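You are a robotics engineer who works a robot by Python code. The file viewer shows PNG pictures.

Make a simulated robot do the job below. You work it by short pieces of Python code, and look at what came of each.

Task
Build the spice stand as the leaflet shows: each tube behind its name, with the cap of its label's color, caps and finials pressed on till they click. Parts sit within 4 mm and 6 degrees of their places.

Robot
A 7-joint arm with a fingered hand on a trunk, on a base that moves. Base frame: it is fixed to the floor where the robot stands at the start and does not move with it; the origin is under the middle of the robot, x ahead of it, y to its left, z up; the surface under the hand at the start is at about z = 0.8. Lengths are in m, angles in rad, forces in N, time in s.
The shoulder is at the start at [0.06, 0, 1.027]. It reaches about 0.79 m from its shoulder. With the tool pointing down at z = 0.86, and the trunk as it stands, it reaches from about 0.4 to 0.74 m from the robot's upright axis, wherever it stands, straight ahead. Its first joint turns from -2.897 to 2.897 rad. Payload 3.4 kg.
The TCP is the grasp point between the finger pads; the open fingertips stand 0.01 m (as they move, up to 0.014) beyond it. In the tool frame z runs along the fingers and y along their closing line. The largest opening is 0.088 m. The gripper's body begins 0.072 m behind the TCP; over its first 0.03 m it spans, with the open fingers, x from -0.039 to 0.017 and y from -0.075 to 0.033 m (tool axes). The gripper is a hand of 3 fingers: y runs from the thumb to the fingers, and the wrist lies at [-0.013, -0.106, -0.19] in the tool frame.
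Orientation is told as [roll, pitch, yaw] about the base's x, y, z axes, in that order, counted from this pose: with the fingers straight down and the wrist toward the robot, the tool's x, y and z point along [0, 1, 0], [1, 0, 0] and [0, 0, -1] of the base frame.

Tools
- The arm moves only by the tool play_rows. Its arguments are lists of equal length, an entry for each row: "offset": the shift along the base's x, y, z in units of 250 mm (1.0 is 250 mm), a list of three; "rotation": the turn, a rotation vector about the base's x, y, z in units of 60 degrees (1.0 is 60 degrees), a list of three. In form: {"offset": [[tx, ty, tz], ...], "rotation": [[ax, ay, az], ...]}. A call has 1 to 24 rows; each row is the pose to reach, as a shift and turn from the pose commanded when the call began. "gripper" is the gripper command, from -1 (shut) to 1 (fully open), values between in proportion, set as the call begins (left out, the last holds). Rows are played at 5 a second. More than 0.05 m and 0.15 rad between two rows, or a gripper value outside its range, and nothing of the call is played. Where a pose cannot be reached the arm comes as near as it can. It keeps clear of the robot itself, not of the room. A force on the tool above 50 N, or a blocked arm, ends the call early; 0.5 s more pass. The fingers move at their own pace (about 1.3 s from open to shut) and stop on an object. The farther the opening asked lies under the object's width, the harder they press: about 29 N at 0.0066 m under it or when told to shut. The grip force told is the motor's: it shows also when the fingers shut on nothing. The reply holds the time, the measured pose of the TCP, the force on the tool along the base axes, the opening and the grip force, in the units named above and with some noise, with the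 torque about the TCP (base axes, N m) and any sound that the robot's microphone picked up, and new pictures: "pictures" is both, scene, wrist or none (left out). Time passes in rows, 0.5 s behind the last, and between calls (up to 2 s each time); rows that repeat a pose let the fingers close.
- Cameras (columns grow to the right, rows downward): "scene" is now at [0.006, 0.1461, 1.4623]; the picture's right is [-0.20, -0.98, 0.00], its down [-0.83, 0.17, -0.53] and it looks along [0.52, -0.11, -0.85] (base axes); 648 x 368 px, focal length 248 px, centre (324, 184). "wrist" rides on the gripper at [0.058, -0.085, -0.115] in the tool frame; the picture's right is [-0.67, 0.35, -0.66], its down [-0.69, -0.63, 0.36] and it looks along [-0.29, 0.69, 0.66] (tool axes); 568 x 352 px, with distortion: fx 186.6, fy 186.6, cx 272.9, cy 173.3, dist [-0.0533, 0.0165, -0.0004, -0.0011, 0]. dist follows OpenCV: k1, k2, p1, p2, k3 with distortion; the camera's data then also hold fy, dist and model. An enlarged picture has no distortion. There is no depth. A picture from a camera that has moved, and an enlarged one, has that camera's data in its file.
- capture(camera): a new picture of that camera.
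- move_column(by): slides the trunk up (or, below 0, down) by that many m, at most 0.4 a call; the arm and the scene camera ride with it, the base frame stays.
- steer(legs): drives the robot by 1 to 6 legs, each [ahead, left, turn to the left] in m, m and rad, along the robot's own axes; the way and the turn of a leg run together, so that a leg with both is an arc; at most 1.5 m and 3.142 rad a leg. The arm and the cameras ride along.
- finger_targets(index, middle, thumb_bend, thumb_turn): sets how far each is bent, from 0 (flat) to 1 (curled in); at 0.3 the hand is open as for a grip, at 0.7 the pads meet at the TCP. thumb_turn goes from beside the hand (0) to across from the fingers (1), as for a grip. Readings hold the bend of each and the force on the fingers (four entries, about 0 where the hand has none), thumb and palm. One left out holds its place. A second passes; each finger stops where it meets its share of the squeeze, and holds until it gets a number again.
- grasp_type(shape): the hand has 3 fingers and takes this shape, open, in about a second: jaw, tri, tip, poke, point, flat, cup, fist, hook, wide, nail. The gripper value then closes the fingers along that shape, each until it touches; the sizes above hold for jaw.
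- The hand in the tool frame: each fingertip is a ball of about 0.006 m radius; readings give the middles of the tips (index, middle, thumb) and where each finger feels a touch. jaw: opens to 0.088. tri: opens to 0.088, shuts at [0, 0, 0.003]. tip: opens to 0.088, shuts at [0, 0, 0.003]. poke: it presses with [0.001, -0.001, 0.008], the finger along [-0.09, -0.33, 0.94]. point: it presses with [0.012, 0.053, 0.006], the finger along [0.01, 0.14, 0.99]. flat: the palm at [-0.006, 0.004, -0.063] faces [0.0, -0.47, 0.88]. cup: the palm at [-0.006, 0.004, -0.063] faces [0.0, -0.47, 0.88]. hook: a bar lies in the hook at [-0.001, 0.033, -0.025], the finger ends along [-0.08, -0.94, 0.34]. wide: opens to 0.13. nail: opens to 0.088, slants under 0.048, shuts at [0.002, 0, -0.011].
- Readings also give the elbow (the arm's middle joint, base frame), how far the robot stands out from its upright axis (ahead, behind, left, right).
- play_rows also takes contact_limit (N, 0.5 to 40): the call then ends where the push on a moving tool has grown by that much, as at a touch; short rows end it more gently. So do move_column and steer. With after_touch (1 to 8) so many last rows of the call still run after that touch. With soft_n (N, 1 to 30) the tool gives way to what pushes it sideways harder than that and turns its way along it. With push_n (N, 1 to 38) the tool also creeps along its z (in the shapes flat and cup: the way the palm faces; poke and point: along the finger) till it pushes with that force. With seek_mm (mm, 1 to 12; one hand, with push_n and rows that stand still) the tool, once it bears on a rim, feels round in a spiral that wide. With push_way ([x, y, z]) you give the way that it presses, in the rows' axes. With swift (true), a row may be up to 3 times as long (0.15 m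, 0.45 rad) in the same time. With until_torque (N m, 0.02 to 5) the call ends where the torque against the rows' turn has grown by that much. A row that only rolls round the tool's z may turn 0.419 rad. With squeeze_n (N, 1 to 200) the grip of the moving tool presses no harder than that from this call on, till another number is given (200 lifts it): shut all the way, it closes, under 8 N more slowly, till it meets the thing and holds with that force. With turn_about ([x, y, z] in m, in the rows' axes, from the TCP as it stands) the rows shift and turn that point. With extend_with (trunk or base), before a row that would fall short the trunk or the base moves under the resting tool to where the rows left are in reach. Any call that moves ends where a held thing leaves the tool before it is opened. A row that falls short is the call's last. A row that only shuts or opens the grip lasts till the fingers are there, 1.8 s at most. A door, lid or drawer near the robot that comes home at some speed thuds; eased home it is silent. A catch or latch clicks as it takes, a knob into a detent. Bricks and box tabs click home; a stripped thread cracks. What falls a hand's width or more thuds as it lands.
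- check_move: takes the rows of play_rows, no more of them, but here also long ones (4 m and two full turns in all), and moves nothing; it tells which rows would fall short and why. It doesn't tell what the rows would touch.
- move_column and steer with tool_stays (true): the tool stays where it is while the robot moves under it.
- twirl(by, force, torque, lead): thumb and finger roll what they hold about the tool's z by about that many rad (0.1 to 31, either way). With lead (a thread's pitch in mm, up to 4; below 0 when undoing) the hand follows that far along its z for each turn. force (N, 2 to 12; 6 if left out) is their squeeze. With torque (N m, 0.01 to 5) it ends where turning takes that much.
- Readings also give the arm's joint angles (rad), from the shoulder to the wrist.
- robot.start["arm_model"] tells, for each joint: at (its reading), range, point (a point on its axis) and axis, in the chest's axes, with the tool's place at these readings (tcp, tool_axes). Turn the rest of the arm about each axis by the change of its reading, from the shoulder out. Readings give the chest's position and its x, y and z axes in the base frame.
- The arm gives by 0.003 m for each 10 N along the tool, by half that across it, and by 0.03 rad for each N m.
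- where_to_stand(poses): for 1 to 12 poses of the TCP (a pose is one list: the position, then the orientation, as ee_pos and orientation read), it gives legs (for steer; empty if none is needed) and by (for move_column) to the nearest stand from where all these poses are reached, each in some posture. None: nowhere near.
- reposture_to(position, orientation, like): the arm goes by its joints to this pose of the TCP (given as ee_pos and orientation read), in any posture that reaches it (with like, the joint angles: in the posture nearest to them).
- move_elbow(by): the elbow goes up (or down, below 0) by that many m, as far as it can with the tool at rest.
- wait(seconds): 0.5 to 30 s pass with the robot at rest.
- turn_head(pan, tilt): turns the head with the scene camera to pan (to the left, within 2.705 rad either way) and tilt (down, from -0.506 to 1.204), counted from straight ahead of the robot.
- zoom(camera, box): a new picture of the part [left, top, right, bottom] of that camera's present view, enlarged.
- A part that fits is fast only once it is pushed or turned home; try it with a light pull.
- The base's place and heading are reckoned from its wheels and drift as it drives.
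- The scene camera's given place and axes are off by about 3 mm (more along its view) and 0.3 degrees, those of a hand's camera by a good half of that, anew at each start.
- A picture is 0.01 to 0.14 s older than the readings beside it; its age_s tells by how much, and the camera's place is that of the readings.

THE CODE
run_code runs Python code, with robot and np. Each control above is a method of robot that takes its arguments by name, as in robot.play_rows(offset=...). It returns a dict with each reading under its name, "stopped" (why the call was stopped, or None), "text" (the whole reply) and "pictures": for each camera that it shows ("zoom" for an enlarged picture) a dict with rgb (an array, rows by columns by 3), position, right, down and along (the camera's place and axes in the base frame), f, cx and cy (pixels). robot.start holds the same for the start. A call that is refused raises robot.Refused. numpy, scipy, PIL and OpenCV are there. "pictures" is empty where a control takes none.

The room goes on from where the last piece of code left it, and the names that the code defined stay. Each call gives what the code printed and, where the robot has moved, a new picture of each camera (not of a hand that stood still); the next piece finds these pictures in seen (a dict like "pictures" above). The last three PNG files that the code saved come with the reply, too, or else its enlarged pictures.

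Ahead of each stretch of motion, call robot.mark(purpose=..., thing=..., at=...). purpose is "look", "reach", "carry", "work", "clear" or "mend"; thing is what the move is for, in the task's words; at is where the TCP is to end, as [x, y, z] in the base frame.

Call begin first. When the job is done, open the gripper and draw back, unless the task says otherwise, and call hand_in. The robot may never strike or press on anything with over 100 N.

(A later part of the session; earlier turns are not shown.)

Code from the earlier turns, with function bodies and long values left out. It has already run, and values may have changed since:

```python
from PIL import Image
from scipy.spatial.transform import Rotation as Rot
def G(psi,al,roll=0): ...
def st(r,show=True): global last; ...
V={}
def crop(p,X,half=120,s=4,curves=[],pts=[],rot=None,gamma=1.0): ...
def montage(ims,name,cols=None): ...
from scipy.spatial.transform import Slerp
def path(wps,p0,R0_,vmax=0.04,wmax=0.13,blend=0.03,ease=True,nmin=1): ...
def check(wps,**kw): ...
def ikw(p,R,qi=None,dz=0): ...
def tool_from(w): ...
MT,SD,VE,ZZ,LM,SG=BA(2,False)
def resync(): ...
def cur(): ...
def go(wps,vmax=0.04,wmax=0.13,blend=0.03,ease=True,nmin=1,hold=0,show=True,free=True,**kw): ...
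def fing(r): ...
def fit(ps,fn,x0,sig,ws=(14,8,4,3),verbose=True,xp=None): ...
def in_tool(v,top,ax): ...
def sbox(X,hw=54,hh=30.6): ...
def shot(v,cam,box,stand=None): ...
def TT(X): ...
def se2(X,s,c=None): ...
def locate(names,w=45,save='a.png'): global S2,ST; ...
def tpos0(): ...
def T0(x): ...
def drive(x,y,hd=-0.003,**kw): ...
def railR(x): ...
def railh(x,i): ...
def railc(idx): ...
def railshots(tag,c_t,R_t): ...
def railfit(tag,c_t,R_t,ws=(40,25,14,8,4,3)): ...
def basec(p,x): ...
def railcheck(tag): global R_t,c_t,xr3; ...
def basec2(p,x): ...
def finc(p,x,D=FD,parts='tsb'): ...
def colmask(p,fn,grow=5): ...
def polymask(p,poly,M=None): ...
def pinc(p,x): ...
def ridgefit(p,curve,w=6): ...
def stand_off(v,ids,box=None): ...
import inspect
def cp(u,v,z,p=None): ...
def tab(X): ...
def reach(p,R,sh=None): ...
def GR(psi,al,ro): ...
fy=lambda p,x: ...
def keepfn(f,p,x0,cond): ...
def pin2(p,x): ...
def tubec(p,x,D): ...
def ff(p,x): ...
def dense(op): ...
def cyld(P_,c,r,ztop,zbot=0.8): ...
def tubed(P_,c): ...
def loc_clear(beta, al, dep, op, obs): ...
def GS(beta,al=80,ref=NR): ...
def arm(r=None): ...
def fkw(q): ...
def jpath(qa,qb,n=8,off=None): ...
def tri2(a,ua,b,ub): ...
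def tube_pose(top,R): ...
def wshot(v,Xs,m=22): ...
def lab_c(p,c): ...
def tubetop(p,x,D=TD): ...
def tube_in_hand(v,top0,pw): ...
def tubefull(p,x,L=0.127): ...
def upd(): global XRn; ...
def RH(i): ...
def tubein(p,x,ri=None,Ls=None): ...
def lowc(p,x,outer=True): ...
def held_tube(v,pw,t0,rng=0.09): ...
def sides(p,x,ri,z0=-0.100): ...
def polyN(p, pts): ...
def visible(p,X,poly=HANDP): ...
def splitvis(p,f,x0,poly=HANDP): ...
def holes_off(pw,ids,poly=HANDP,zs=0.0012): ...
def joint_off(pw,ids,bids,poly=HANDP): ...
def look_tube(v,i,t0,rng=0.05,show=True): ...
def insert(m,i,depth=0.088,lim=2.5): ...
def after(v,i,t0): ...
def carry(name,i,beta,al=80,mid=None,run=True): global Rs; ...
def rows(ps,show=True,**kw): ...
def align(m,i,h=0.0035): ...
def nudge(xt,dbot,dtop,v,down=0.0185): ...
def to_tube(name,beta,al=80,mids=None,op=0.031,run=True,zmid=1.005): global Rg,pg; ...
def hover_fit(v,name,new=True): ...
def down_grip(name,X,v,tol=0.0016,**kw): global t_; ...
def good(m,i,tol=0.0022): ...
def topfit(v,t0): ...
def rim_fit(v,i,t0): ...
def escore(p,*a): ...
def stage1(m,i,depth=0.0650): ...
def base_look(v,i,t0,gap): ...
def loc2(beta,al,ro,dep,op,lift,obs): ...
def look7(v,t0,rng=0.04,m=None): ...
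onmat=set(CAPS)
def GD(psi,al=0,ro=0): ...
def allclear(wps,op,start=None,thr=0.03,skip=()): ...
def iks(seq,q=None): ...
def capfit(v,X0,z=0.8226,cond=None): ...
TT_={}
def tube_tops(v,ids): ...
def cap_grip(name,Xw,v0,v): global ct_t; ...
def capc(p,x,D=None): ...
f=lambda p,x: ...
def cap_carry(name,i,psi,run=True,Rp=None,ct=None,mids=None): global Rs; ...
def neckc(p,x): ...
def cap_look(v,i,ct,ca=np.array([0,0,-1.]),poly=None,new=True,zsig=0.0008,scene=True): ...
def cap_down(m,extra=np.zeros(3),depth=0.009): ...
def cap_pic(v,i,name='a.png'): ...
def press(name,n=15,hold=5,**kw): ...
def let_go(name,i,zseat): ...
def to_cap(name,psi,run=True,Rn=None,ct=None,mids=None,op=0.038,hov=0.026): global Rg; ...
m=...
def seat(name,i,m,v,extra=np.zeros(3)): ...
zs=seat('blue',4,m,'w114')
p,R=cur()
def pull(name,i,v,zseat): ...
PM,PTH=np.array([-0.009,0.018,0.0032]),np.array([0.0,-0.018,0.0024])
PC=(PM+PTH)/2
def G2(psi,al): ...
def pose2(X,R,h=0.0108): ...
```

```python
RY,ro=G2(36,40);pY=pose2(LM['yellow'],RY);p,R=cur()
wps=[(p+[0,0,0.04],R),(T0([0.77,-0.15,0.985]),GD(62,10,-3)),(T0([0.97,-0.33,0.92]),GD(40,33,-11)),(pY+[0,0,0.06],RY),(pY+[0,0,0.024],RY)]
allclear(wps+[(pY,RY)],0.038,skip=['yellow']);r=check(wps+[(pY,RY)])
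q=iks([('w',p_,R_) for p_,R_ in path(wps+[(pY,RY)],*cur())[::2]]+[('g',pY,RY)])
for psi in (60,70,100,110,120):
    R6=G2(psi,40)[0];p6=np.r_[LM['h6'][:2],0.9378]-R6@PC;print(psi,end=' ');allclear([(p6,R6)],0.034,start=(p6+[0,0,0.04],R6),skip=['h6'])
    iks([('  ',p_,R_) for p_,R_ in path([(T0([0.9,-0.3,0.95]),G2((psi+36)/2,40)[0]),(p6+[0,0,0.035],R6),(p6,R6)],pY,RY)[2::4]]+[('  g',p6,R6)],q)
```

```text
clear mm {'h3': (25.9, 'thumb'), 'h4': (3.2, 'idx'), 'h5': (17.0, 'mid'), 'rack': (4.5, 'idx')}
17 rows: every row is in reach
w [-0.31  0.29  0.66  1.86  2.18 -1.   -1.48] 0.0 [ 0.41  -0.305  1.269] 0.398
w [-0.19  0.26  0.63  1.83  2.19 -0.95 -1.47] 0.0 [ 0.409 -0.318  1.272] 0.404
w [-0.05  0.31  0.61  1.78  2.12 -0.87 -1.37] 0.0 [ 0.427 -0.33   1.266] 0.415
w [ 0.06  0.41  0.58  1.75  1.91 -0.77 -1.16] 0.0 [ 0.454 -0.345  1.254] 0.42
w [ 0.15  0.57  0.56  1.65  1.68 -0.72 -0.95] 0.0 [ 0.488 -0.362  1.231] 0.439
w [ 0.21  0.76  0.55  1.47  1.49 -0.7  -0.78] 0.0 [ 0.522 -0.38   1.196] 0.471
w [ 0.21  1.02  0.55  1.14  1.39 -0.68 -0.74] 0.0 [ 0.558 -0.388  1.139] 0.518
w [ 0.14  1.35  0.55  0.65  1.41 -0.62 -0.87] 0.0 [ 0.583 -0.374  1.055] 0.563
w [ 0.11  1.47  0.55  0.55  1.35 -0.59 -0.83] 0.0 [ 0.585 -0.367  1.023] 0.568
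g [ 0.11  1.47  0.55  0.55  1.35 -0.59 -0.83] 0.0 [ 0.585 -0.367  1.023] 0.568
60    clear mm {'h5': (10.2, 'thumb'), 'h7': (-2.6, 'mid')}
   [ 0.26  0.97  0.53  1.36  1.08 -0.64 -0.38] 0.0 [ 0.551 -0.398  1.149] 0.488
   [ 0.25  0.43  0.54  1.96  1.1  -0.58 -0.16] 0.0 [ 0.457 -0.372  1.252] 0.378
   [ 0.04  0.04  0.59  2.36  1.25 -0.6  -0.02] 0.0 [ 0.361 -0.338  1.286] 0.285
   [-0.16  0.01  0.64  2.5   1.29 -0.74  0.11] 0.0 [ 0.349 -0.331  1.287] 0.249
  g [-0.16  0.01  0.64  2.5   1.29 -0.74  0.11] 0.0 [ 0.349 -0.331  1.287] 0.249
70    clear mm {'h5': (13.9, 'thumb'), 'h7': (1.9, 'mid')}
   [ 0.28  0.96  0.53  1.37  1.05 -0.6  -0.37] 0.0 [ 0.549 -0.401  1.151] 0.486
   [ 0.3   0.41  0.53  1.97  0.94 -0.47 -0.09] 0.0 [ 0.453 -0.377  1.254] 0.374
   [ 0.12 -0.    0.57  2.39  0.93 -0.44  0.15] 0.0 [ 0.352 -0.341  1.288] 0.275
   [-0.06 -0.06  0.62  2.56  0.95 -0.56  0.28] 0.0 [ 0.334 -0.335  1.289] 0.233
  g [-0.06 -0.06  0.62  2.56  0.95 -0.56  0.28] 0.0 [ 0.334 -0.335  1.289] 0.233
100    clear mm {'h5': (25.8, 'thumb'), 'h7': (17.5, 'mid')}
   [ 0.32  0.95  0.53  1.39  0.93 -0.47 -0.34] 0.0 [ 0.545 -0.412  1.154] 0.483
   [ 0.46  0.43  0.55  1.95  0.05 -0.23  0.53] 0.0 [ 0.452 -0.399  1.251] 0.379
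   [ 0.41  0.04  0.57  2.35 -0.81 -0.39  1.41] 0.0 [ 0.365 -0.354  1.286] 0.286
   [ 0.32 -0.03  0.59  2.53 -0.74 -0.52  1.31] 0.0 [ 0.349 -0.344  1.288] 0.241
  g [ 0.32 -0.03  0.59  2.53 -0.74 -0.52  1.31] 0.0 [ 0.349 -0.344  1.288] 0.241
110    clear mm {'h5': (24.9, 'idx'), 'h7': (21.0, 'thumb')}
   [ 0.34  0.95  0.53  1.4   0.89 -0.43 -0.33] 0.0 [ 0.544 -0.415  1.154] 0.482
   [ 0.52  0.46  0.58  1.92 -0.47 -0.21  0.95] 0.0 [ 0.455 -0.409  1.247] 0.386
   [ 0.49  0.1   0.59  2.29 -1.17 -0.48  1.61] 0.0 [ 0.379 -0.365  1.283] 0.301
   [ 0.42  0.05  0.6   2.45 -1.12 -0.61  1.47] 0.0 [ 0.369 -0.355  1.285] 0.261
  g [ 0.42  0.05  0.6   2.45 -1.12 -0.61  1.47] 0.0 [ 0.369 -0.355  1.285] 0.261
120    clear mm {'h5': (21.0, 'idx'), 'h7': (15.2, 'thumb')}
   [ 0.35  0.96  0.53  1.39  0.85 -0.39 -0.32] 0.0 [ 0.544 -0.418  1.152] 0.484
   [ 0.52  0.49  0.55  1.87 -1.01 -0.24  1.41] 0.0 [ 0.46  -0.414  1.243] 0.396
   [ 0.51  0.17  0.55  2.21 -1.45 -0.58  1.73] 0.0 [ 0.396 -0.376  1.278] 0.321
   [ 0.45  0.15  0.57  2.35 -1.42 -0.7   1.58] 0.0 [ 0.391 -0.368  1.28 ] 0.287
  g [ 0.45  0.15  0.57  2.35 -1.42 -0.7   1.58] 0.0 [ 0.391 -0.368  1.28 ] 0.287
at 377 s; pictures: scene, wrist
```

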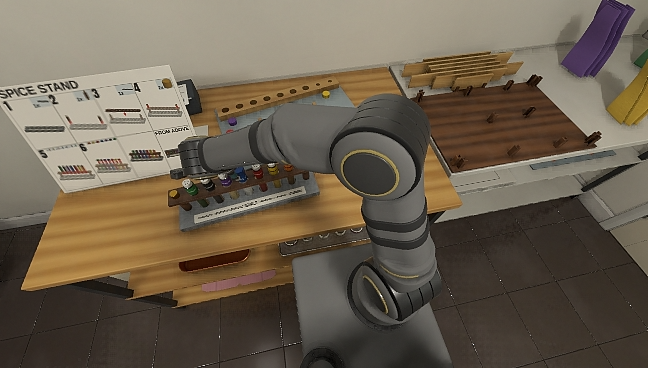

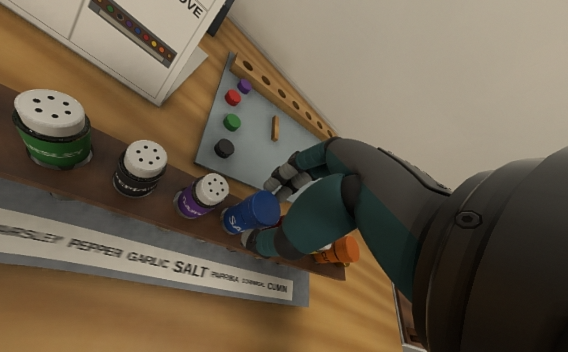

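```python
robot.mark(purpose='reach',thing='yellow cap',at=list(pY));Rg=RY
r=go(wps,vmax=0.038,blend=0.035);fing(r);arm()
Xw,t=capfit('w116',np.r_[LM['yellow'][:2],0.8222])
```

```text
t: 381.8 | stopped: None | ee_pos: [1.1263, 0.0843, 0.8463] | orientation: [0.709, -0.177, -0.673] | force: [0.1, 0.5, 1.2] | moment: [0.01, 0.0, 0.0] | finger_gap: 0.0369 | finger_force: 0.0 | finger forces: [0.1, 0.0, 0.0, 0.1, 0.0, 0.0] | joint angles: [0.023, 1.34, 0.194, 0.648, 1.703, -0.508, -0.829] | chest position: [0.3857, -0.2111, 1.0265] | robot x, y, heading: [0.3861, -0.2148, 0.421]
   >> joints allow a turn about the tool's z of: [0.175, -0.175] / stops so far: 1
   meas-cmd mm [-0.7 -2.5 -0.4] deg [-0.03  0.18 -0.01]
   tips [[0.0051, 0.0253, 0.0022], [-0.0085, 0.0248, 0.0031], [0.0, -0.0245, 0.0022]] bend [0.53, 0.53, 0.55, 1.0]
   elbow(table) [ 0.583 -0.356  1.054] links [[0.323, -0.354, 1.027], [0.584, -0.353, 1.053], [0.689, -0.349, 1.045], [0.882, -0.329, 0.962]]
   fit n [8] inl 7 med 0.3 sig [0.0002 0.0007]
   cap [1.1285 0.0834 0.8222] off [ 0.0019 -0.0015  0.    ] in tool [-0.0155 -0.0019  0.0195] view-tracked [-0.0005 -0.0013  0.0002]
at 382 s; pictures: scene, wrist, a.png
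```

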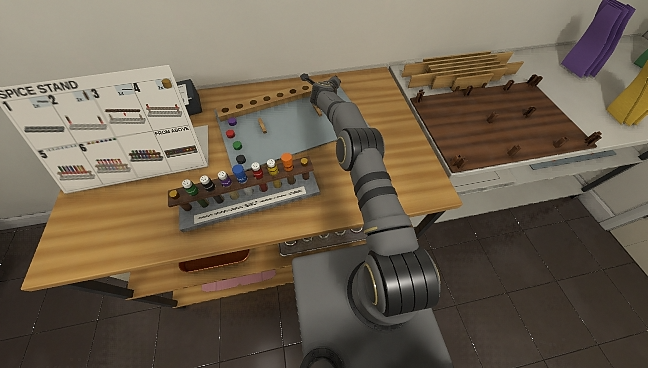

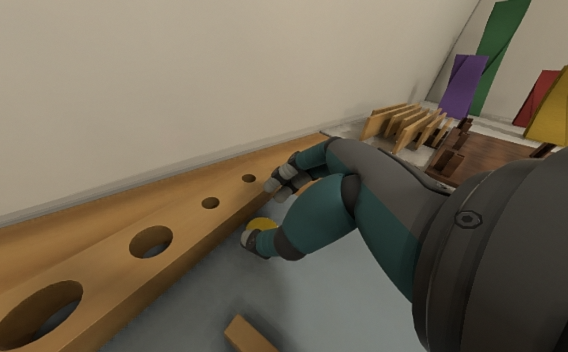

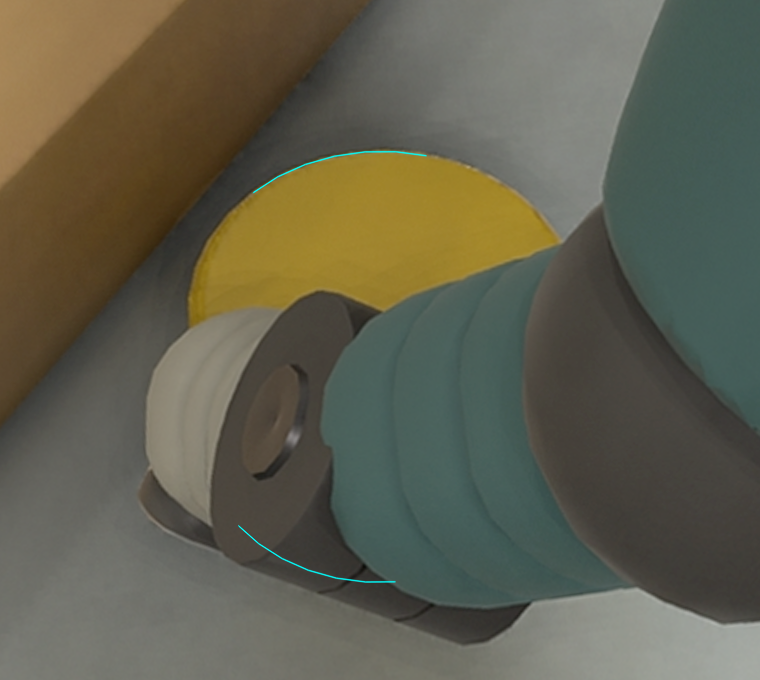

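```python
X=LM['yellow']+[0.0012,-0.0006,0];pY=pose2(X,RY)
r=go([(pY+[0,0,0.016],RY),(pY+[0,0,0.001],RY)],vmax=0.005,blend=0.004,contact_limit=3.0);fing(r)
def pinchfit(v,X0):
    pw=wshot(v,[X0,X0-[0,0,0.015]],36);crop(pw,X0-[0,0,0.006],(190,170),2.0,rot='up')
    dz=(tool_from(V[v])[0]-cur()[0])[2];z=0.8222+dz*0.7
    f=lambda p,x:capc(p,np.r_[x,z]);g=keepfn(f,pw,X0[:2],lambda U:(U[:,1]<330)|((U[:,0]<330)&(U[:,1]<470)))
    gr=np.arange(-0.004,0.0041,0.0005);best=max((escore(pw,g(pw,X0[:2]+[a,b])),a,b) for a in gr for b in gr)
    x=fit([pw],g,X0[:2]+best[1:],[.003,.003],ws=(6,4,3));Xw=np.r_[x,z];t,a=in_tool(v,Xw,np.array([0,0,1.]))
    pt,Rt_=tool_from(V[v]);e=Xw-(pt+Rt_@PC);print('   cap top - pinch centre',e,'top in tool',t,'view-tracked',pt-cur()[0])
    montage([crop(pw,Xw-[0,0,0.006],(190,170),2.0,rot='up',gamma=0.75,curves=g(pw,x),pts=[pt+Rt_@np.array(q_) for q_ in last['fingertips']])],'a.png');return Xw,t,e
Xw,t,e=pinchfit('w117',np.r_[X[:2],0.8222])
```

```text
t: 383.4 | stopped: None | ee_pos: [1.1281, 0.0871, 0.8241] | orientation: [0.709, -0.175, -0.678] | force: [0.3, 0.0, 0.5] | moment: [0.03, 0.02, -0.03] | finger_gap: 0.0369 | finger_force: 0.1 | finger forces: [0.0, 0.0, 0.0, 0.1, 0.1, 0.0] | joint angles: [0.016, 1.442, 0.209, 0.529, 1.714, -0.508, -0.864] | chest position: [0.3857, -0.2111, 1.0265] | robot x, y, heading: [0.3861, -0.2148, 0.421]
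   >> joints allow a turn about the tool's z of: [0.0, -0.175] / stops so far: 1
   meas-cmd mm [-0.5  0.6 -0. ] deg [ 0.05  0.28 -0.17]
   tips [[0.0051, 0.0253, 0.0022], [-0.0085, 0.0248, 0.0031], [0.0, -0.0245, 0.0022]] bend [0.53, 0.53, 0.55, 1.0]
   fit n [53] inl 36 med 0.5 sig [0.0001 0.0001]
   cap top - pinch centre [-0.0005  0.0001  0.0031] top in tool [-0.0026  0.0001  0.0003] view-tracked [-0.0009 -0.     -0.0001]
at 383 s; pictures: scene, wrist, a.png
```

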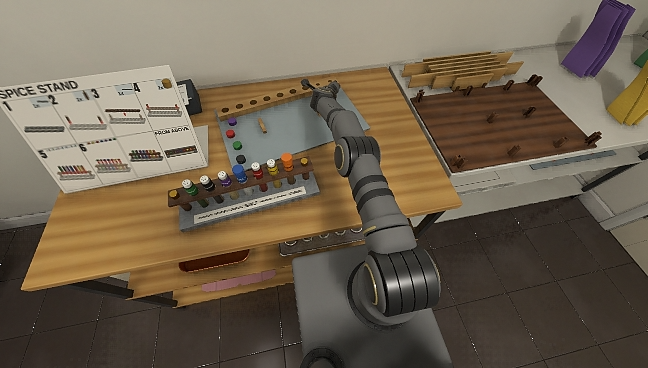

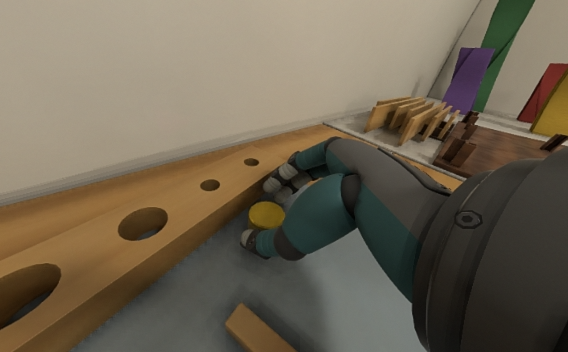

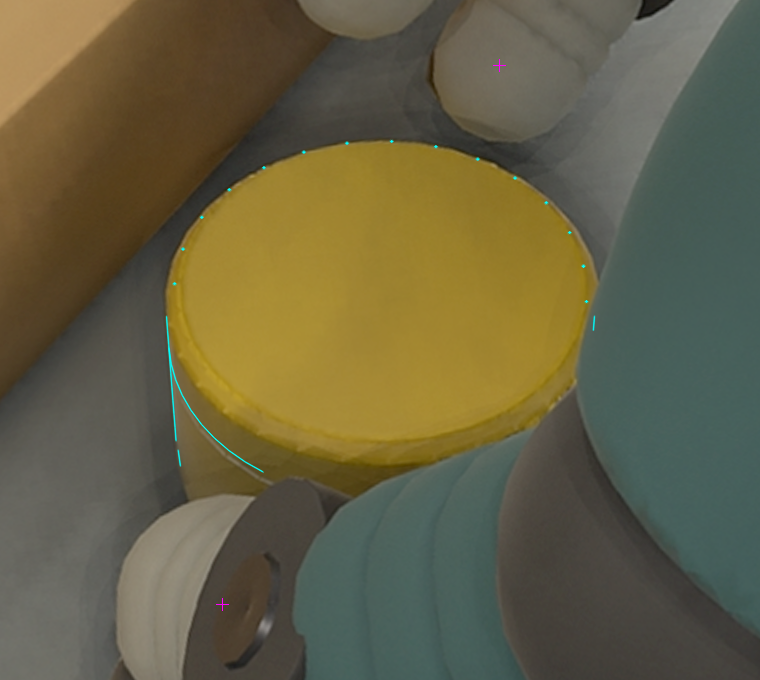

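```python
p,R=cur();r=go([(p+[-0.0004,0,-0.0015],R)],show=False)
r=st(robot.finger_targets(middle=0.72,thumb_bend=0.72));fing(r)
pw=wshot('w118',[Xw,Xw-[0,0,0.015]],36);montage([crop(pw,Xw-[0,0,0.004],(190,190),2.0,rot='up',gamma=0.75,curves=capc(pw,Xw))],'a.png')
```

```text
t: 385.1 | stopped: None | ee_pos: [1.1291, 0.0865, 0.8226] | orientation: [0.709, -0.175, -0.678] | force: [0.2, -0.7, 0.9] | moment: [0.0, -0.02, 0.0] | finger_gap: 0.0305 | finger_force: 4.4 | finger forces: [0.0, 4.0, 0.1, 0.0, 3.8, 0.0] | joint angles: [0.016, 1.45, 0.211, 0.52, 1.714, -0.508, -0.866] | chest position: [0.3857, -0.2111, 1.0265] | robot x, y, heading: [0.3862, -0.2148, 0.421]
   >> mean force: [-0.14, 0.0, 0.29] / touch: [-, [-0.0071, 0.0107, 0.003], [0.0005, -0.0166, 0.0039]] / stops so far: 1
   tips [[0.0051, 0.0253, 0.0022], [-0.0097, 0.015, 0.0037], [0.0011, -0.0212, 0.0041]] bend [0.53, 0.61, 0.62, 1.0]
at 385 s; pictures: scene, wrist, a.png
```

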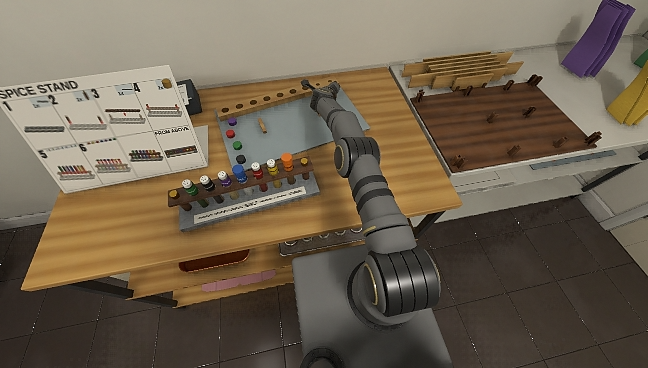

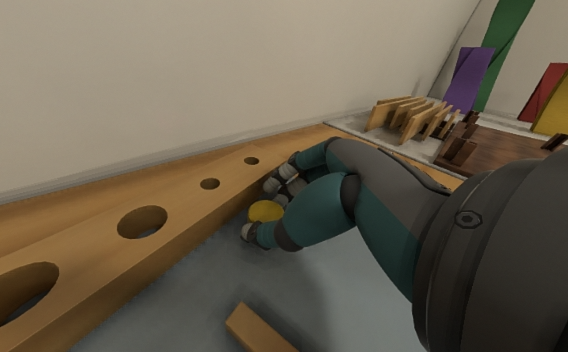

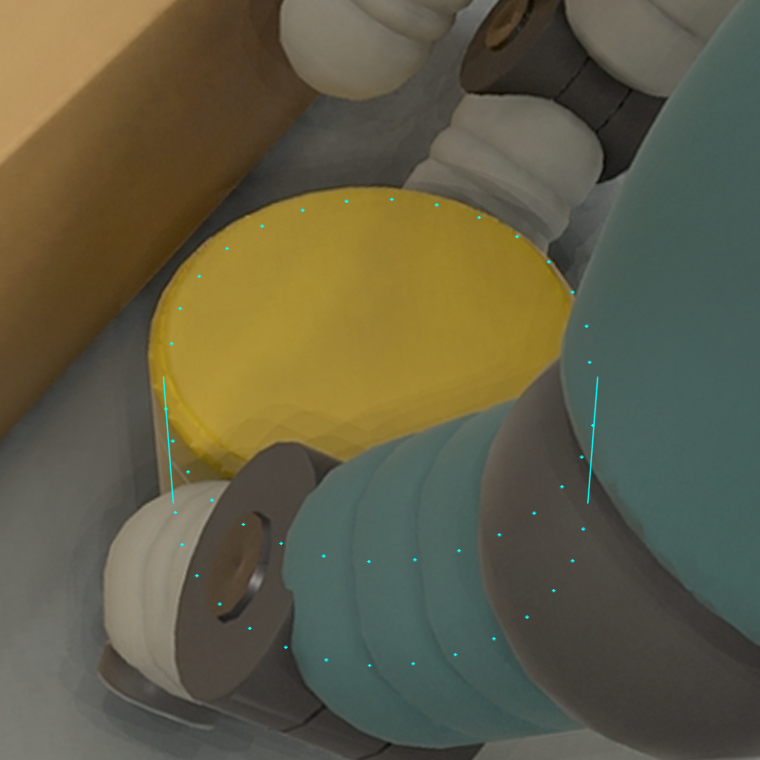

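```python
onmat.discard('yellow');p,R=cur()
pt,Rt_=tool_from(V['w118']);tY=Rt_.T@(Xw-pt);im0=crop(pw,Xw-[0,0,0.004],(170,150),2.0,rot='up',gamma=0.75)
robot.mark(purpose='carry',thing='yellow cap',at=list(np.r_[LM['h6'][:2],0.945]))
pa=p+T0([-0.075,-0.012,0.012])-T0([0,0,0])
r=go([(p+[0,0,0.008],R),(pa,R)],vmax=0.016,blend=0.01);fing(r)
pt,Rt_=cur();pw=wshot('w119',[pt+Rt_@tY,pt+Rt_@tY-[0,0,0.015]],36);pt,Rt_=tool_from(V['w119'])
montage([im0,crop(pw,pt+Rt_@tY-[0,0,0.004],(170,150),2.0,rot='up',gamma=0.75)],'a.png')
```

```text
t: 387.1 | stopped: None | ee_pos: [1.0649, 0.0433, 0.8348] | orientation: [0.709, -0.176, -0.678] | force: [0.1, -0.6, 0.1] | moment: [0.0, 0.01, 0.02] | finger_gap: 0.0304 | finger_force: 3.6 | finger forces: [0.0, 3.8, 0.0, 0.1, 3.8, 0.0] | joint angles: [-0.084, 1.004, -0.087, 1.326, 1.189, -0.412, -0.007] | chest position: [0.3855, -0.2111, 1.0266] | robot x, y, heading: [0.3861, -0.2148, 0.421]
   >> touch: [-, [-0.01, 0.0109, 0.0027], [-0.0011, -0.0163, 0.0026]] / joints allow a turn about the tool's z of: [1.047, -2.269] / stops so far: 1
   meas-cmd mm [ 0.7 -1.4 -0.3] deg [ 0.01  0.09 -0.1 ]
   tips [[0.0051, 0.0253, 0.0022], [-0.0097, 0.015, 0.0037], [0.0011, -0.0212, 0.0041]] bend [0.53, 0.61, 0.62, 1.0]
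at 387 s; pictures: scene, wrist, a.png
```

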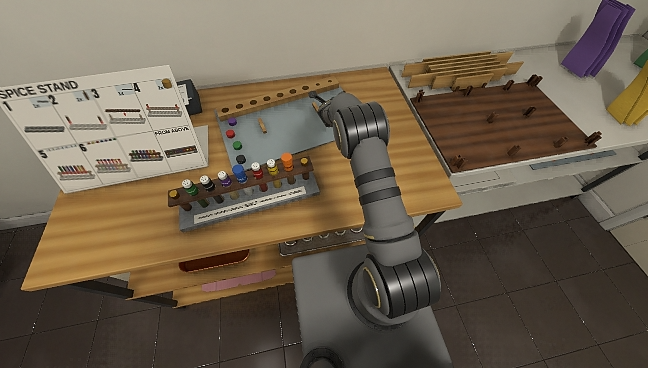

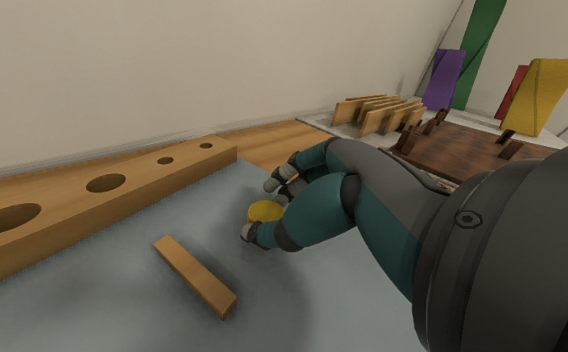

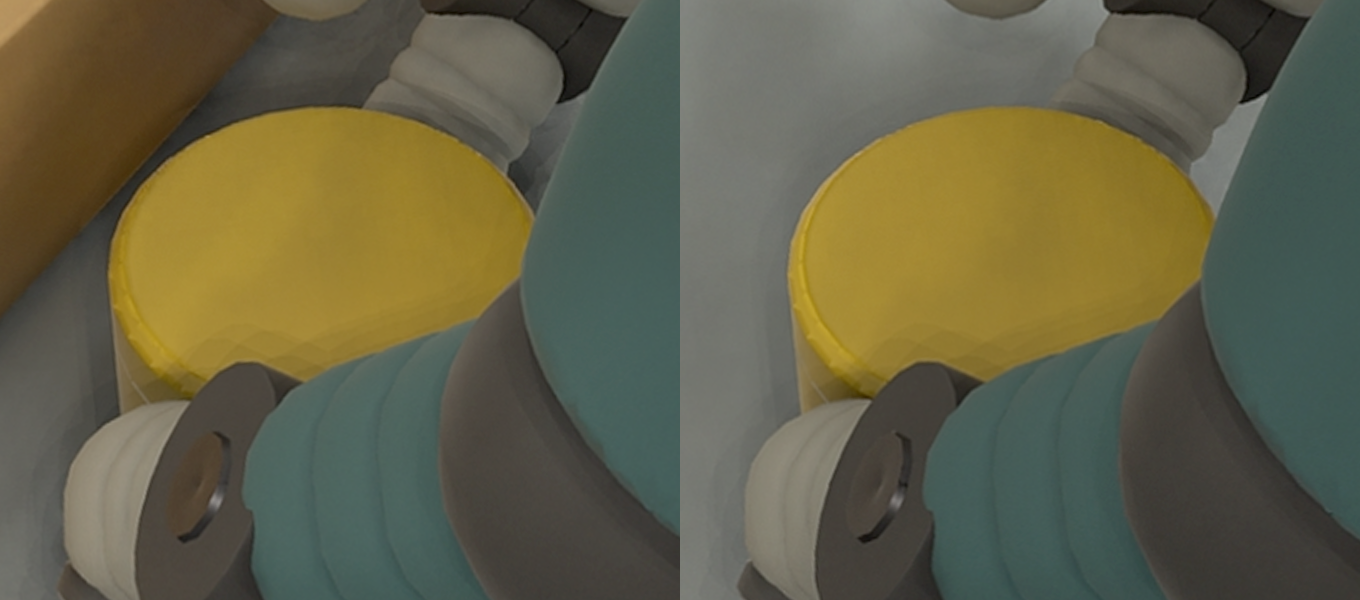

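```python
import inspect, types
names=[k for k,v in globals().items() if isinstance(v,types.FunctionType)]
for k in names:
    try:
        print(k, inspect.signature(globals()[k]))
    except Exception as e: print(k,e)
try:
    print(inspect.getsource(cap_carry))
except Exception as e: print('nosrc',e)
print(cur())
print({k:np.round(v,4).tolist() for k,v in LM.items()})
print(TT_)
print(tY,PC)
```

```text
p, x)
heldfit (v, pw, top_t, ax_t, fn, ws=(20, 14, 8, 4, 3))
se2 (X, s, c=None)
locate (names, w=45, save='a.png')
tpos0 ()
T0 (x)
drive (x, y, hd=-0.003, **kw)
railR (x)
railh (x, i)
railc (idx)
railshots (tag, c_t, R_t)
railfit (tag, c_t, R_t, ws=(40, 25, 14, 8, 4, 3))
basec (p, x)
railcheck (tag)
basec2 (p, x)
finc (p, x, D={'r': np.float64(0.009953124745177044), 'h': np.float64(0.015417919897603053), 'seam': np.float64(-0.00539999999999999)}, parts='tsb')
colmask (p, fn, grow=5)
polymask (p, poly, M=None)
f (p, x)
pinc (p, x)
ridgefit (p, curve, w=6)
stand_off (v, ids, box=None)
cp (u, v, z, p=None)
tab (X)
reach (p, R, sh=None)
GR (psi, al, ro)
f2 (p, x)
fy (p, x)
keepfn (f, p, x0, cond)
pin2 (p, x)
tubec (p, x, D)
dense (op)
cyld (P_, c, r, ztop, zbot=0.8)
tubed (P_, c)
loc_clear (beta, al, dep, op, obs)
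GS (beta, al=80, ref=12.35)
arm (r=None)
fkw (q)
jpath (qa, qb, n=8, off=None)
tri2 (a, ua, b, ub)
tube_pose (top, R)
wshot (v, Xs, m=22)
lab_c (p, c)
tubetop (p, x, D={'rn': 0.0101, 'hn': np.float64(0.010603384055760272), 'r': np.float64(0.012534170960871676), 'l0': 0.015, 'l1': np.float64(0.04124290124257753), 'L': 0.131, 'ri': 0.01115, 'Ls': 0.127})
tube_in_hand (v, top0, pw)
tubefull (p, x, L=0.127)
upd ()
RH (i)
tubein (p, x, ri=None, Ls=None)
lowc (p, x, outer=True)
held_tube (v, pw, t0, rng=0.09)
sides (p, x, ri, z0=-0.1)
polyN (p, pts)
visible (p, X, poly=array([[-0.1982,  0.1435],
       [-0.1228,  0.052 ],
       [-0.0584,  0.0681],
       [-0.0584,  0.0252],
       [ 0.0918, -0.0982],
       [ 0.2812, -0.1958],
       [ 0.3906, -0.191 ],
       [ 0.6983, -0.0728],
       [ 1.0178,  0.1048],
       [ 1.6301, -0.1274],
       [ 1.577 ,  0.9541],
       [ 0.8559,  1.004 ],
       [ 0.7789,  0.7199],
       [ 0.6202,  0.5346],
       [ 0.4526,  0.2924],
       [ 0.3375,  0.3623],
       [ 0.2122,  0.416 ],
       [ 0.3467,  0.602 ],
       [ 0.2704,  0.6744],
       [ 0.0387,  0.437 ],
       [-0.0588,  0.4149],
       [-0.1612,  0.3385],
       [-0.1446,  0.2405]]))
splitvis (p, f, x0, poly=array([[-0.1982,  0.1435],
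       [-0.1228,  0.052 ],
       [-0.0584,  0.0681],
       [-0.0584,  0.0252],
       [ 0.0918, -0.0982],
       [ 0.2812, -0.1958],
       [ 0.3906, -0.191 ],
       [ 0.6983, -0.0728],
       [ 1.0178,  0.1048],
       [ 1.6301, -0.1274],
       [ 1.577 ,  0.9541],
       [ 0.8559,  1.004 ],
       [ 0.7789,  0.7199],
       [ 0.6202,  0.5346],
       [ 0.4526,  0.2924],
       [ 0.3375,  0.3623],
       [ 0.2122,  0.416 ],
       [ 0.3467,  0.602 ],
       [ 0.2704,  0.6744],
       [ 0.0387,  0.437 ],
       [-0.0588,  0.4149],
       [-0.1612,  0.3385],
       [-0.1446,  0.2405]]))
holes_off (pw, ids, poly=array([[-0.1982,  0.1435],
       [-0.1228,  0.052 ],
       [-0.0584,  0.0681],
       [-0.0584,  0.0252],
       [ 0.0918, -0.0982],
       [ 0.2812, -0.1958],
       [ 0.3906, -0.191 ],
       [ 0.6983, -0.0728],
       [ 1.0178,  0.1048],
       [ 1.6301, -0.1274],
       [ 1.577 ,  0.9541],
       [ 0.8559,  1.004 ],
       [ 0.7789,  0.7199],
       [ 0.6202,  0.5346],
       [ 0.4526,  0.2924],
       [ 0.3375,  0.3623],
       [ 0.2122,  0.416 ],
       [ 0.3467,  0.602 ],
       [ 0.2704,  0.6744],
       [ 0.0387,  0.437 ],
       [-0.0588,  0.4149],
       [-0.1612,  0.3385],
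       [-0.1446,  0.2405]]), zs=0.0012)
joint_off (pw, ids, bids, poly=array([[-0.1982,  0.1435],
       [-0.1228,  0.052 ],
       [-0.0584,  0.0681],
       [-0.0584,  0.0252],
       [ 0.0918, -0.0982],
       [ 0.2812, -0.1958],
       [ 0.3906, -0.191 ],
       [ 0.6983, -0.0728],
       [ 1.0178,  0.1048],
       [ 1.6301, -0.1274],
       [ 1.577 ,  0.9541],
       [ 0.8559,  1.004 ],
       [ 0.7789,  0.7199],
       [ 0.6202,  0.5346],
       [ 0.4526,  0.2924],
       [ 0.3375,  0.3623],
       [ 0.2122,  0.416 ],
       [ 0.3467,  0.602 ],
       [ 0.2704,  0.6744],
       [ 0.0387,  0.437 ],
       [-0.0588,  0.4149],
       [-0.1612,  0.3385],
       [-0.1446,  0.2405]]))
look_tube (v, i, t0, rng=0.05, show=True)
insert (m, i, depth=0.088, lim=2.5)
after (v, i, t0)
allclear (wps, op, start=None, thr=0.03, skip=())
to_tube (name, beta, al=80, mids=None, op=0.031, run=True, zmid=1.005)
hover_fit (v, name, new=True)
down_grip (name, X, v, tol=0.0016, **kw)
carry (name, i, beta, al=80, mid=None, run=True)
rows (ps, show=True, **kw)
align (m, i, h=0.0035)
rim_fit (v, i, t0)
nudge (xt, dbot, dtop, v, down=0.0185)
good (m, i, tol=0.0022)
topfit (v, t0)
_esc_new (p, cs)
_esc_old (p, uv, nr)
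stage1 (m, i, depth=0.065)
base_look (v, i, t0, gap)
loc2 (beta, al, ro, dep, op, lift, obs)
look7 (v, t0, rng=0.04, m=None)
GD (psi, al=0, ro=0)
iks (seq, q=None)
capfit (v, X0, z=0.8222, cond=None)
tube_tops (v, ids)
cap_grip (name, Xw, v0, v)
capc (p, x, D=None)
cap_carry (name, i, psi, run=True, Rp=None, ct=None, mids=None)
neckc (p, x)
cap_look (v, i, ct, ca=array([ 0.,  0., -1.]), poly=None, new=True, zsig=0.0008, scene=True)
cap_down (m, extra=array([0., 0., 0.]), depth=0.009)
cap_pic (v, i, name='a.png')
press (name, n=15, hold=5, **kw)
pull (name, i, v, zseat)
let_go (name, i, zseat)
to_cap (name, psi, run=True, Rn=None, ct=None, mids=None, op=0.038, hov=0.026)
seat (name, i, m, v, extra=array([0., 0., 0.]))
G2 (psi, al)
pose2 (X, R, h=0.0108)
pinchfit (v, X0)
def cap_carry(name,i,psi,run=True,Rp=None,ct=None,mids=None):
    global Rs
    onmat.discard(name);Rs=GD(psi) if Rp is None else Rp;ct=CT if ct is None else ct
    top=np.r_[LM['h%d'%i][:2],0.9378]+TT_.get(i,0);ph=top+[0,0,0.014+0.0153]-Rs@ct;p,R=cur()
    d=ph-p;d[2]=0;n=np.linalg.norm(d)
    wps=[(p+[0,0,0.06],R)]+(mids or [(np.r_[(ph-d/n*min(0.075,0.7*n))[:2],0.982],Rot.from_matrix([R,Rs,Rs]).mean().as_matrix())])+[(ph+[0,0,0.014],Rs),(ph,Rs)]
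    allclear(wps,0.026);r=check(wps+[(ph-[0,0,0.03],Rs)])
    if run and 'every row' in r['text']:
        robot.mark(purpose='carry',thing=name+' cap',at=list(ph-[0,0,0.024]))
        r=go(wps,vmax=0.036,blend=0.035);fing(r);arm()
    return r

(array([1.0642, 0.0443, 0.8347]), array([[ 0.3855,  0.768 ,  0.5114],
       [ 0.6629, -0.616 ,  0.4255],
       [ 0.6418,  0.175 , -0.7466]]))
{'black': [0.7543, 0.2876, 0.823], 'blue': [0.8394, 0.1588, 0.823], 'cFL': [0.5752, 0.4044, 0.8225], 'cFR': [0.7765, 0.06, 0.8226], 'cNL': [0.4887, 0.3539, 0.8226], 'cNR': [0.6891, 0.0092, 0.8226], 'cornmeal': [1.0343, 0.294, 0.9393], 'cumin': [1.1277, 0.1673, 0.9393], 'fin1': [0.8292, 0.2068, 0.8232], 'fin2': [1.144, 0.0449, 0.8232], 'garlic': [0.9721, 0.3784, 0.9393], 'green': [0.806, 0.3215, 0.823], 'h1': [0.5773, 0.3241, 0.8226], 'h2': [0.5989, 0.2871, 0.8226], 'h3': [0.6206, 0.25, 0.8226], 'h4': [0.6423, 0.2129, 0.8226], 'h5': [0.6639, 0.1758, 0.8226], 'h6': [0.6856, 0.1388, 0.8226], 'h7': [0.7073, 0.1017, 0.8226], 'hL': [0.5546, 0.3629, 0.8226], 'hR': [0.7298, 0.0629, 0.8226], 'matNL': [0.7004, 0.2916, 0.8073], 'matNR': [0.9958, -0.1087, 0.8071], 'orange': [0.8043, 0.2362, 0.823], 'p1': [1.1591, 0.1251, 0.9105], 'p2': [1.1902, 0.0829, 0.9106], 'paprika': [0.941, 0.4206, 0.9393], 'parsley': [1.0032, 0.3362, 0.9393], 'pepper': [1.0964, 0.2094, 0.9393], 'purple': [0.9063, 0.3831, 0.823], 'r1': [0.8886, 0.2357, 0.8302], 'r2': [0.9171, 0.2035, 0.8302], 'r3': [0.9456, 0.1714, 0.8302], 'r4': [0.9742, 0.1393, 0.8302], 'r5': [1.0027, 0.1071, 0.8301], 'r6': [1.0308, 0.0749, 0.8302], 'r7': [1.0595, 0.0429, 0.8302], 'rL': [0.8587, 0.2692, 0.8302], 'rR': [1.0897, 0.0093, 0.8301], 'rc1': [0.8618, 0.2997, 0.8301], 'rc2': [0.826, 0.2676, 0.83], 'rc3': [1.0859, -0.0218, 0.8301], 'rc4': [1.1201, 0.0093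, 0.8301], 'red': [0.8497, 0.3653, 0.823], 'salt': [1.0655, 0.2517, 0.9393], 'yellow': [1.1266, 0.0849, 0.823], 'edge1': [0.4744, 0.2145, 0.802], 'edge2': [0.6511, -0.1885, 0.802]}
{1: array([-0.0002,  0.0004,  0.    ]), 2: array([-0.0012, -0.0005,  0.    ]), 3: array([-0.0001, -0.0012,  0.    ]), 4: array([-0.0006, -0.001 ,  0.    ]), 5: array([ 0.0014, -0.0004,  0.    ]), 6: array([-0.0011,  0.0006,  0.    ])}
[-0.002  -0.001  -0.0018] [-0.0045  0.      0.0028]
at 387 s; pictures: none, as the robot has not moved
```

```python
p,R=cur();X0=p+R@tY
pw=wshot('w120',[X0,X0-[0,0,0.015]],36);pt,Rt_=tool_from(V['w120']);X0=pt+Rt_@tY
im0=crop(pw,X0-[0,0,0.006],(190,170),2.0,rot='up',gamma=0.75)
f=lambda p,x:capc(p,np.r_[x[:2],X0[2]])
g=keepfn(f,pw,X0[:2],lambda U:(U[:,1]<330)|((U[:,0]<330)&(U[:,1]<470)))
gr=np.arange(-0.004,0.0041,0.0005);best=max((escore(pw,g(pw,X0[:2]+[a,b])),a,b) for a in gr for b in gr);print(best)
x=fit([pw],g,X0[:2]+best[1:],[.003,.003],ws=(6,4,3));Xw=np.r_[x,X0[2]];tY2,aY=in_tool('w120',Xw,np.array([0,0,1.]));print(tY2,aY,Xw-X0)
ps_=shot('s116','scene',sbox(X0))
montage([im0,crop(pw,X0-[0,0,0.006],(190,170),2.0,rot='up',gamma=0.75,curves=g(pw,x))],'a.png')
Image.fromarray(crop(ps_,X0,(100,80),4,gamma=0.75,curves=capc(ps_,Xw))).save('b.png')
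```

```text
(np.float64(163.7547431557686), np.float64(0.0014999999999999996), np.float64(0.0005000000000000004))
   fit n [46] inl 31 med 0.73 sig [0.0002 0.0001]
[-0.0011 -0.0001 -0.0008] [ 0.6419  0.173  -0.747 ] [0.0016 0.0004 0.    ]
at 387 s; pictures: a.png, b.png
```

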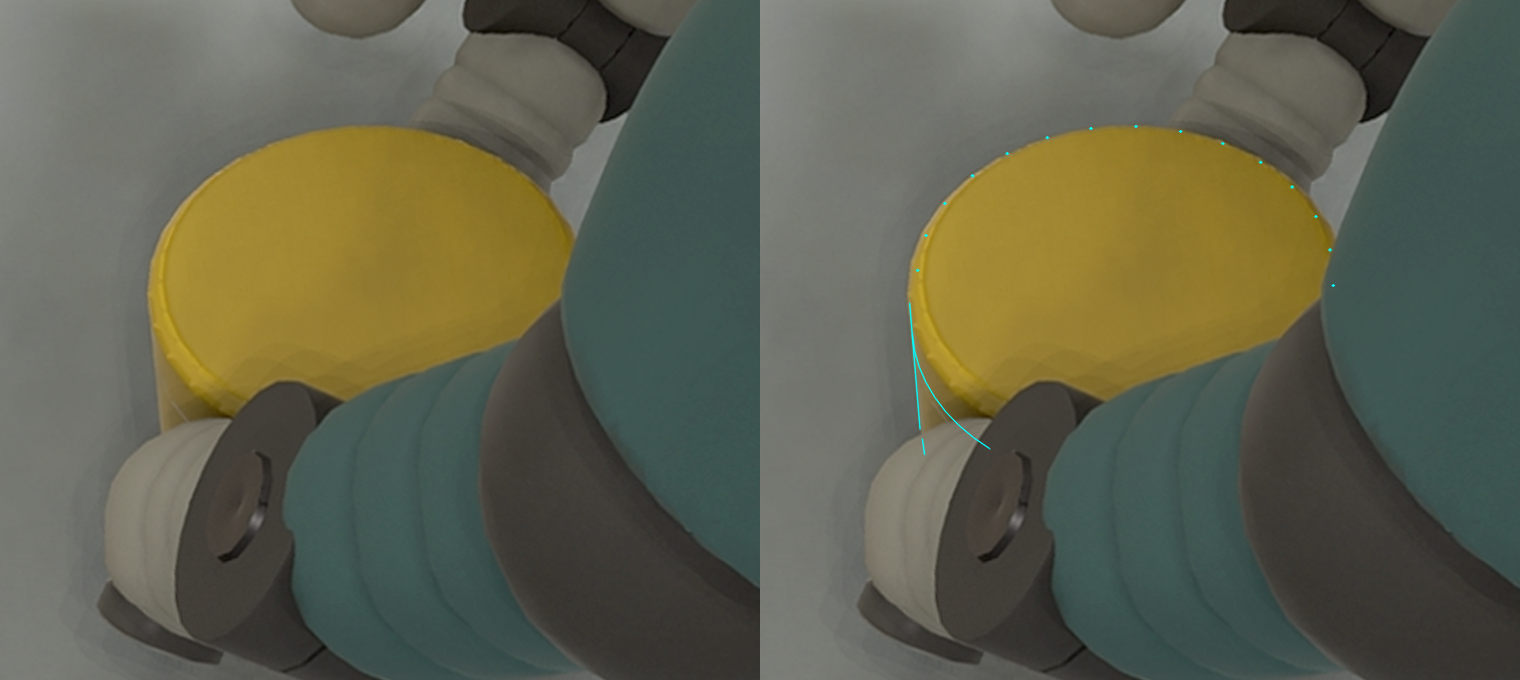

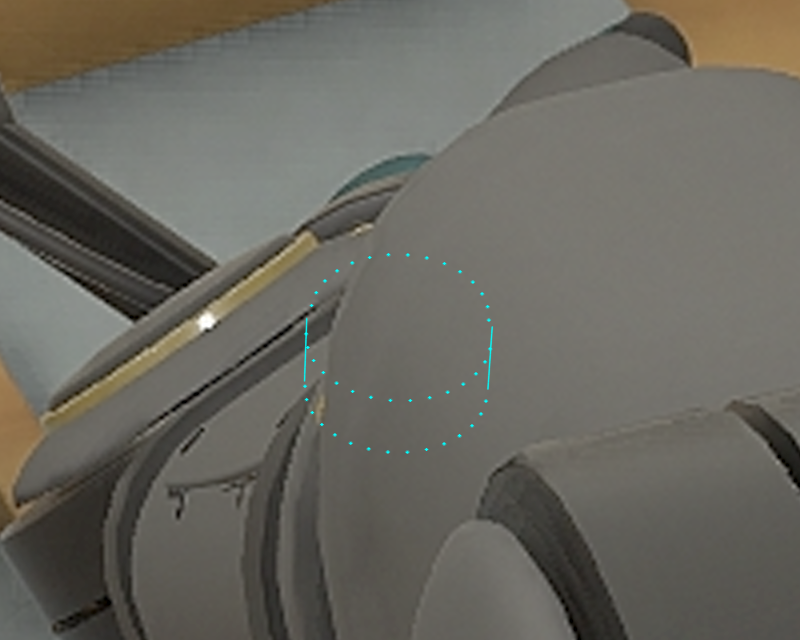

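```python
R6=G2(112,40)[0];Rm_=G2(74,40)[0]
top6=np.r_[LM['h6'][:2],0.9378]+TT_[6];ph=top6+[0,0,0.014+0.0153]-R6@tY2
p,R=cur()
wps=[(p+[0,0,0.035],R),(T0([0.9,-0.31,0.955]),Rm_),(T0([0.74,-0.195,0.99]),G2(106,40)[0]),(ph+[0,0,0.014],R6),(ph,R6)]
print(tab(p),tab(ph))
allclear(wps,0.03,thr=0.05);r=check(wps+[(ph-[0,0,0.03],R6)])
iks([(str(k),a,b) for k,(a,b) in enumerate(wps)])
# the cap itself against the tubes/rack
ps=path(wps,p,R,vmax=0.004,wmax=0.03,ease=False,blend=0.03)
print([tab(a+b@tY2).round(3).tolist() for a,b in ps[::8]])
```

```text
[ 0.9857 -0.3959  0.8347] [ 0.6774 -0.1529  0.9672]
   clear mm {'h5': (36.3, 'thumb'), 'h6': (18.7, 'thumb'), 'h7': (29.8, 'thumb')}
16 rows: every row is in reach
0 [-0.08  0.91 -0.09  1.36  1.3  -0.4  -0.14] 0.0 [ 0.549 -0.338  1.159] 0.488
1 [ 0.    0.46 -0.07  1.81 -0.95 -0.31  1.64] 0.0 [ 0.47  -0.357  1.245] 0.408
2 [-0.08  0.07 -0.05  2.23 -1.46 -0.63  1.85] 0.0 [ 0.374 -0.352  1.284] 0.317
3 [-0.18 -0.06 -0.02  2.41 -1.38 -0.62  1.76] 0.0 [ 0.341 -0.352  1.289] 0.273
4 [-0.18 -0.02 -0.02  2.42 -1.3  -0.63  1.67] 0.0 [ 0.352 -0.35   1.288] 0.27
[[0.984, -0.396, 0.839], [0.982, -0.394, 0.869], [0.966, -0.378, 0.888], [0.947, -0.359, 0.907], [0.929, -0.341, 0.925], [0.911, -0.323, 0.943], [0.89, -0.305, 0.957], [0.865, -0.286, 0.962], [0.839, -0.268, 0.968], [0.814, -0.25, 0.974], [0.789, -0.232, 0.979], [0.763, -0.213, 0.985], [0.738, -0.195, 0.989], [0.712, -0.177, 0.986], [0.686, -0.16, 0.982]]
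at 387 s; pictures: scene, wrist
```

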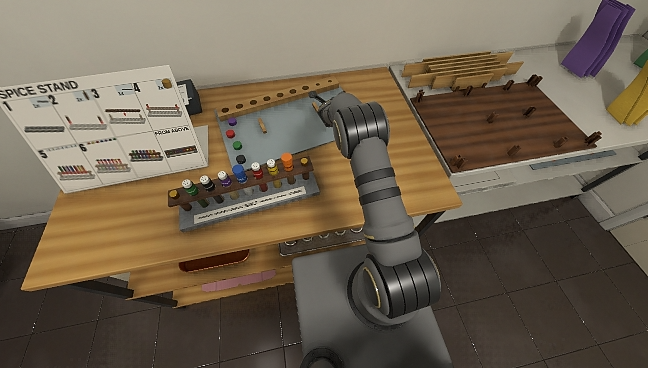

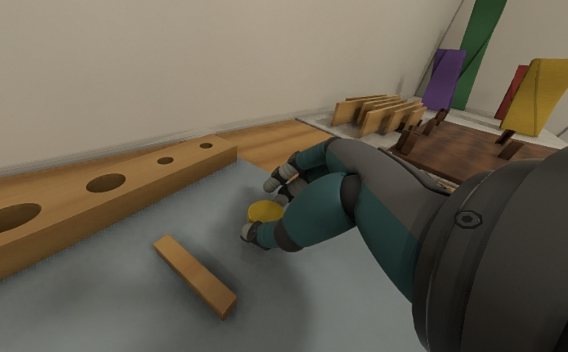

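```python
def jtrace(wps,start=None,**kw):
    p,R=start or cur();q=None;out=[]
    for a,b in path(wps,p,R,**kw):
        q,e,er,P_=ikw(a,b,q);out.append(q)
    out=np.array(out);print(out.round(2));print('max step',abs(np.diff(out,axis=0)).max(0).round(2));return out
o=jtrace(wps,vmax=0.03,wmax=0.1,blend=0.035)
```

```text
[[-0.08  0.96 -0.09  1.35  1.23 -0.41 -0.06]
 [-0.08  0.88 -0.09  1.41  1.21 -0.37 -0.07]
 [-0.07  0.79 -0.08  1.51  0.96 -0.31  0.11]
 [-0.05  0.72 -0.08  1.6   0.66 -0.27  0.34]
 [-0.03  0.65 -0.06  1.67  0.31 -0.24  0.61]
 [-0.01  0.58 -0.04  1.73 -0.08 -0.23  0.92]
 [ 0.02  0.53 -0.03  1.77 -0.48 -0.25  1.25]
 [ 0.03  0.48 -0.03  1.81 -0.84 -0.28  1.54]
 [ 0.04  0.42 -0.02  1.87 -1.01 -0.34  1.66]
 [ 0.03  0.35 -0.02  1.95 -1.1  -0.39  1.7 ]
 [ 0.02  0.29 -0.02  2.02 -1.19 -0.45  1.74]
 [ 0.01  0.23 -0.02  2.08 -1.27 -0.49  1.77]
 [-0.    0.17 -0.01  2.13 -1.34 -0.54  1.8 ]
 [-0.02  0.12 -0.01  2.18 -1.4  -0.59  1.83]
 [-0.04  0.07 -0.    2.23 -1.45 -0.62  1.84]
 [-0.07  0.02  0.    2.3  -1.43 -0.63  1.81]
 [-0.11 -0.03  0.01  2.37 -1.4  -0.63  1.78]
 [-0.13 -0.04  0.02  2.41 -1.34 -0.63  1.71]
 [-0.14 -0.02  0.02  2.42 -1.3  -0.63  1.67]]
max step [0.04 0.09 0.02 0.11 0.4  0.06 0.33]
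at 387 s; pictures: none, as the robot has not moved
```

```python
def jrows(wps,vmax=0.036,qmax=0.22,blend=0.035,wmax=0.12):
    p,R=cur();ps=[(p,R)]+path(wps,p,R,vmax=vmax/8,wmax=wmax/8,ease=False,blend=blend);q=None;Q=[]
    for a,b in ps:
        q,e,er,P_=ikw(a,b,q);Q.append(q)
    Q=np.array(Q);Pp=np.array([a for a,b in ps]);dr=[Rot.from_matrix(ps[i+1][1]@ps[i][1].T).magnitude() for i in range(len(ps)-1)]
    ds=np.max([np.linalg.norm(np.diff(Pp,axis=0),axis=1)/vmax,abs(np.diff(Q,axis=0)).max(1)/qmax,np.array(dr)/wmax],axis=0);s=np.r_[0,np.cumsum(ds)]
    n=int(np.ceil(s[-1]+1.2));v=np.ones(n);v[0]=0.55;v[-1]=0.3;v[-2]=0.75;u=np.cumsum(v)/v.sum()*s[-1]
    sl=Slerp(s,Rot.from_matrix([b for a,b in ps]))
    return [(np.array([np.interp(t,s,Pp[:,k]) for k in range(3)]),sl(min(t,s[-1])).as_matrix()) for t in u]
ps=jrows(wps);print(len(ps))
if len(ps)<=24:
    robot.mark(purpose='carry',thing='yellow cap',at=list(ph-[0,0,0.024]))
    r=rows(ps);fing(r);arm()
    pw=cap_pic('w121',6)
```

```text
20
t: 392.3 | stopped: None | ee_pos: [0.6828, 0.1412, 0.9684] | orientation: [0.713, -0.179, 0.655] | force: [-0.7, 0.0, 0.5] | moment: [0.01, 0.04, -0.03] | finger_gap: 0.0301 | finger_force: 3.6 | finger forces: [0.0, 3.7, 0.1, 0.0, 3.6, 0.1] | joint angles: [1.351, 0.721, 1.665, 2.412, -0.311, -0.042, 0.276] | chest position: [0.3864, -0.2127, 1.0257] | robot x, y, heading: [0.3861, -0.2148, 0.421]
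   >> touch: [-, [-0.0091, 0.0112, 0.0032], [0.0006, -0.0159, 0.0023]] / joints allow a turn about the tool's z of: [3.665, -3.84] / stops so far: 1
   meas-cmd mm [0.1 1.1 1.2] deg [0.04 0.01 0.14]
   tips [[0.0051, 0.0253, 0.0022], [-0.0097, 0.015, 0.0037], [0.0007, -0.0198, 0.0041]] bend [0.53, 0.62, 0.62, 1.0]
   elbow(table) [ 0.393 -0.515  1.229] links [[0.323, -0.356, 1.026], [0.393, -0.514, 1.223], [0.474, -0.454, 1.191], [0.585, -0.312, 1.081]]
at 392 s; pictures: scene, wrist, a.png
```

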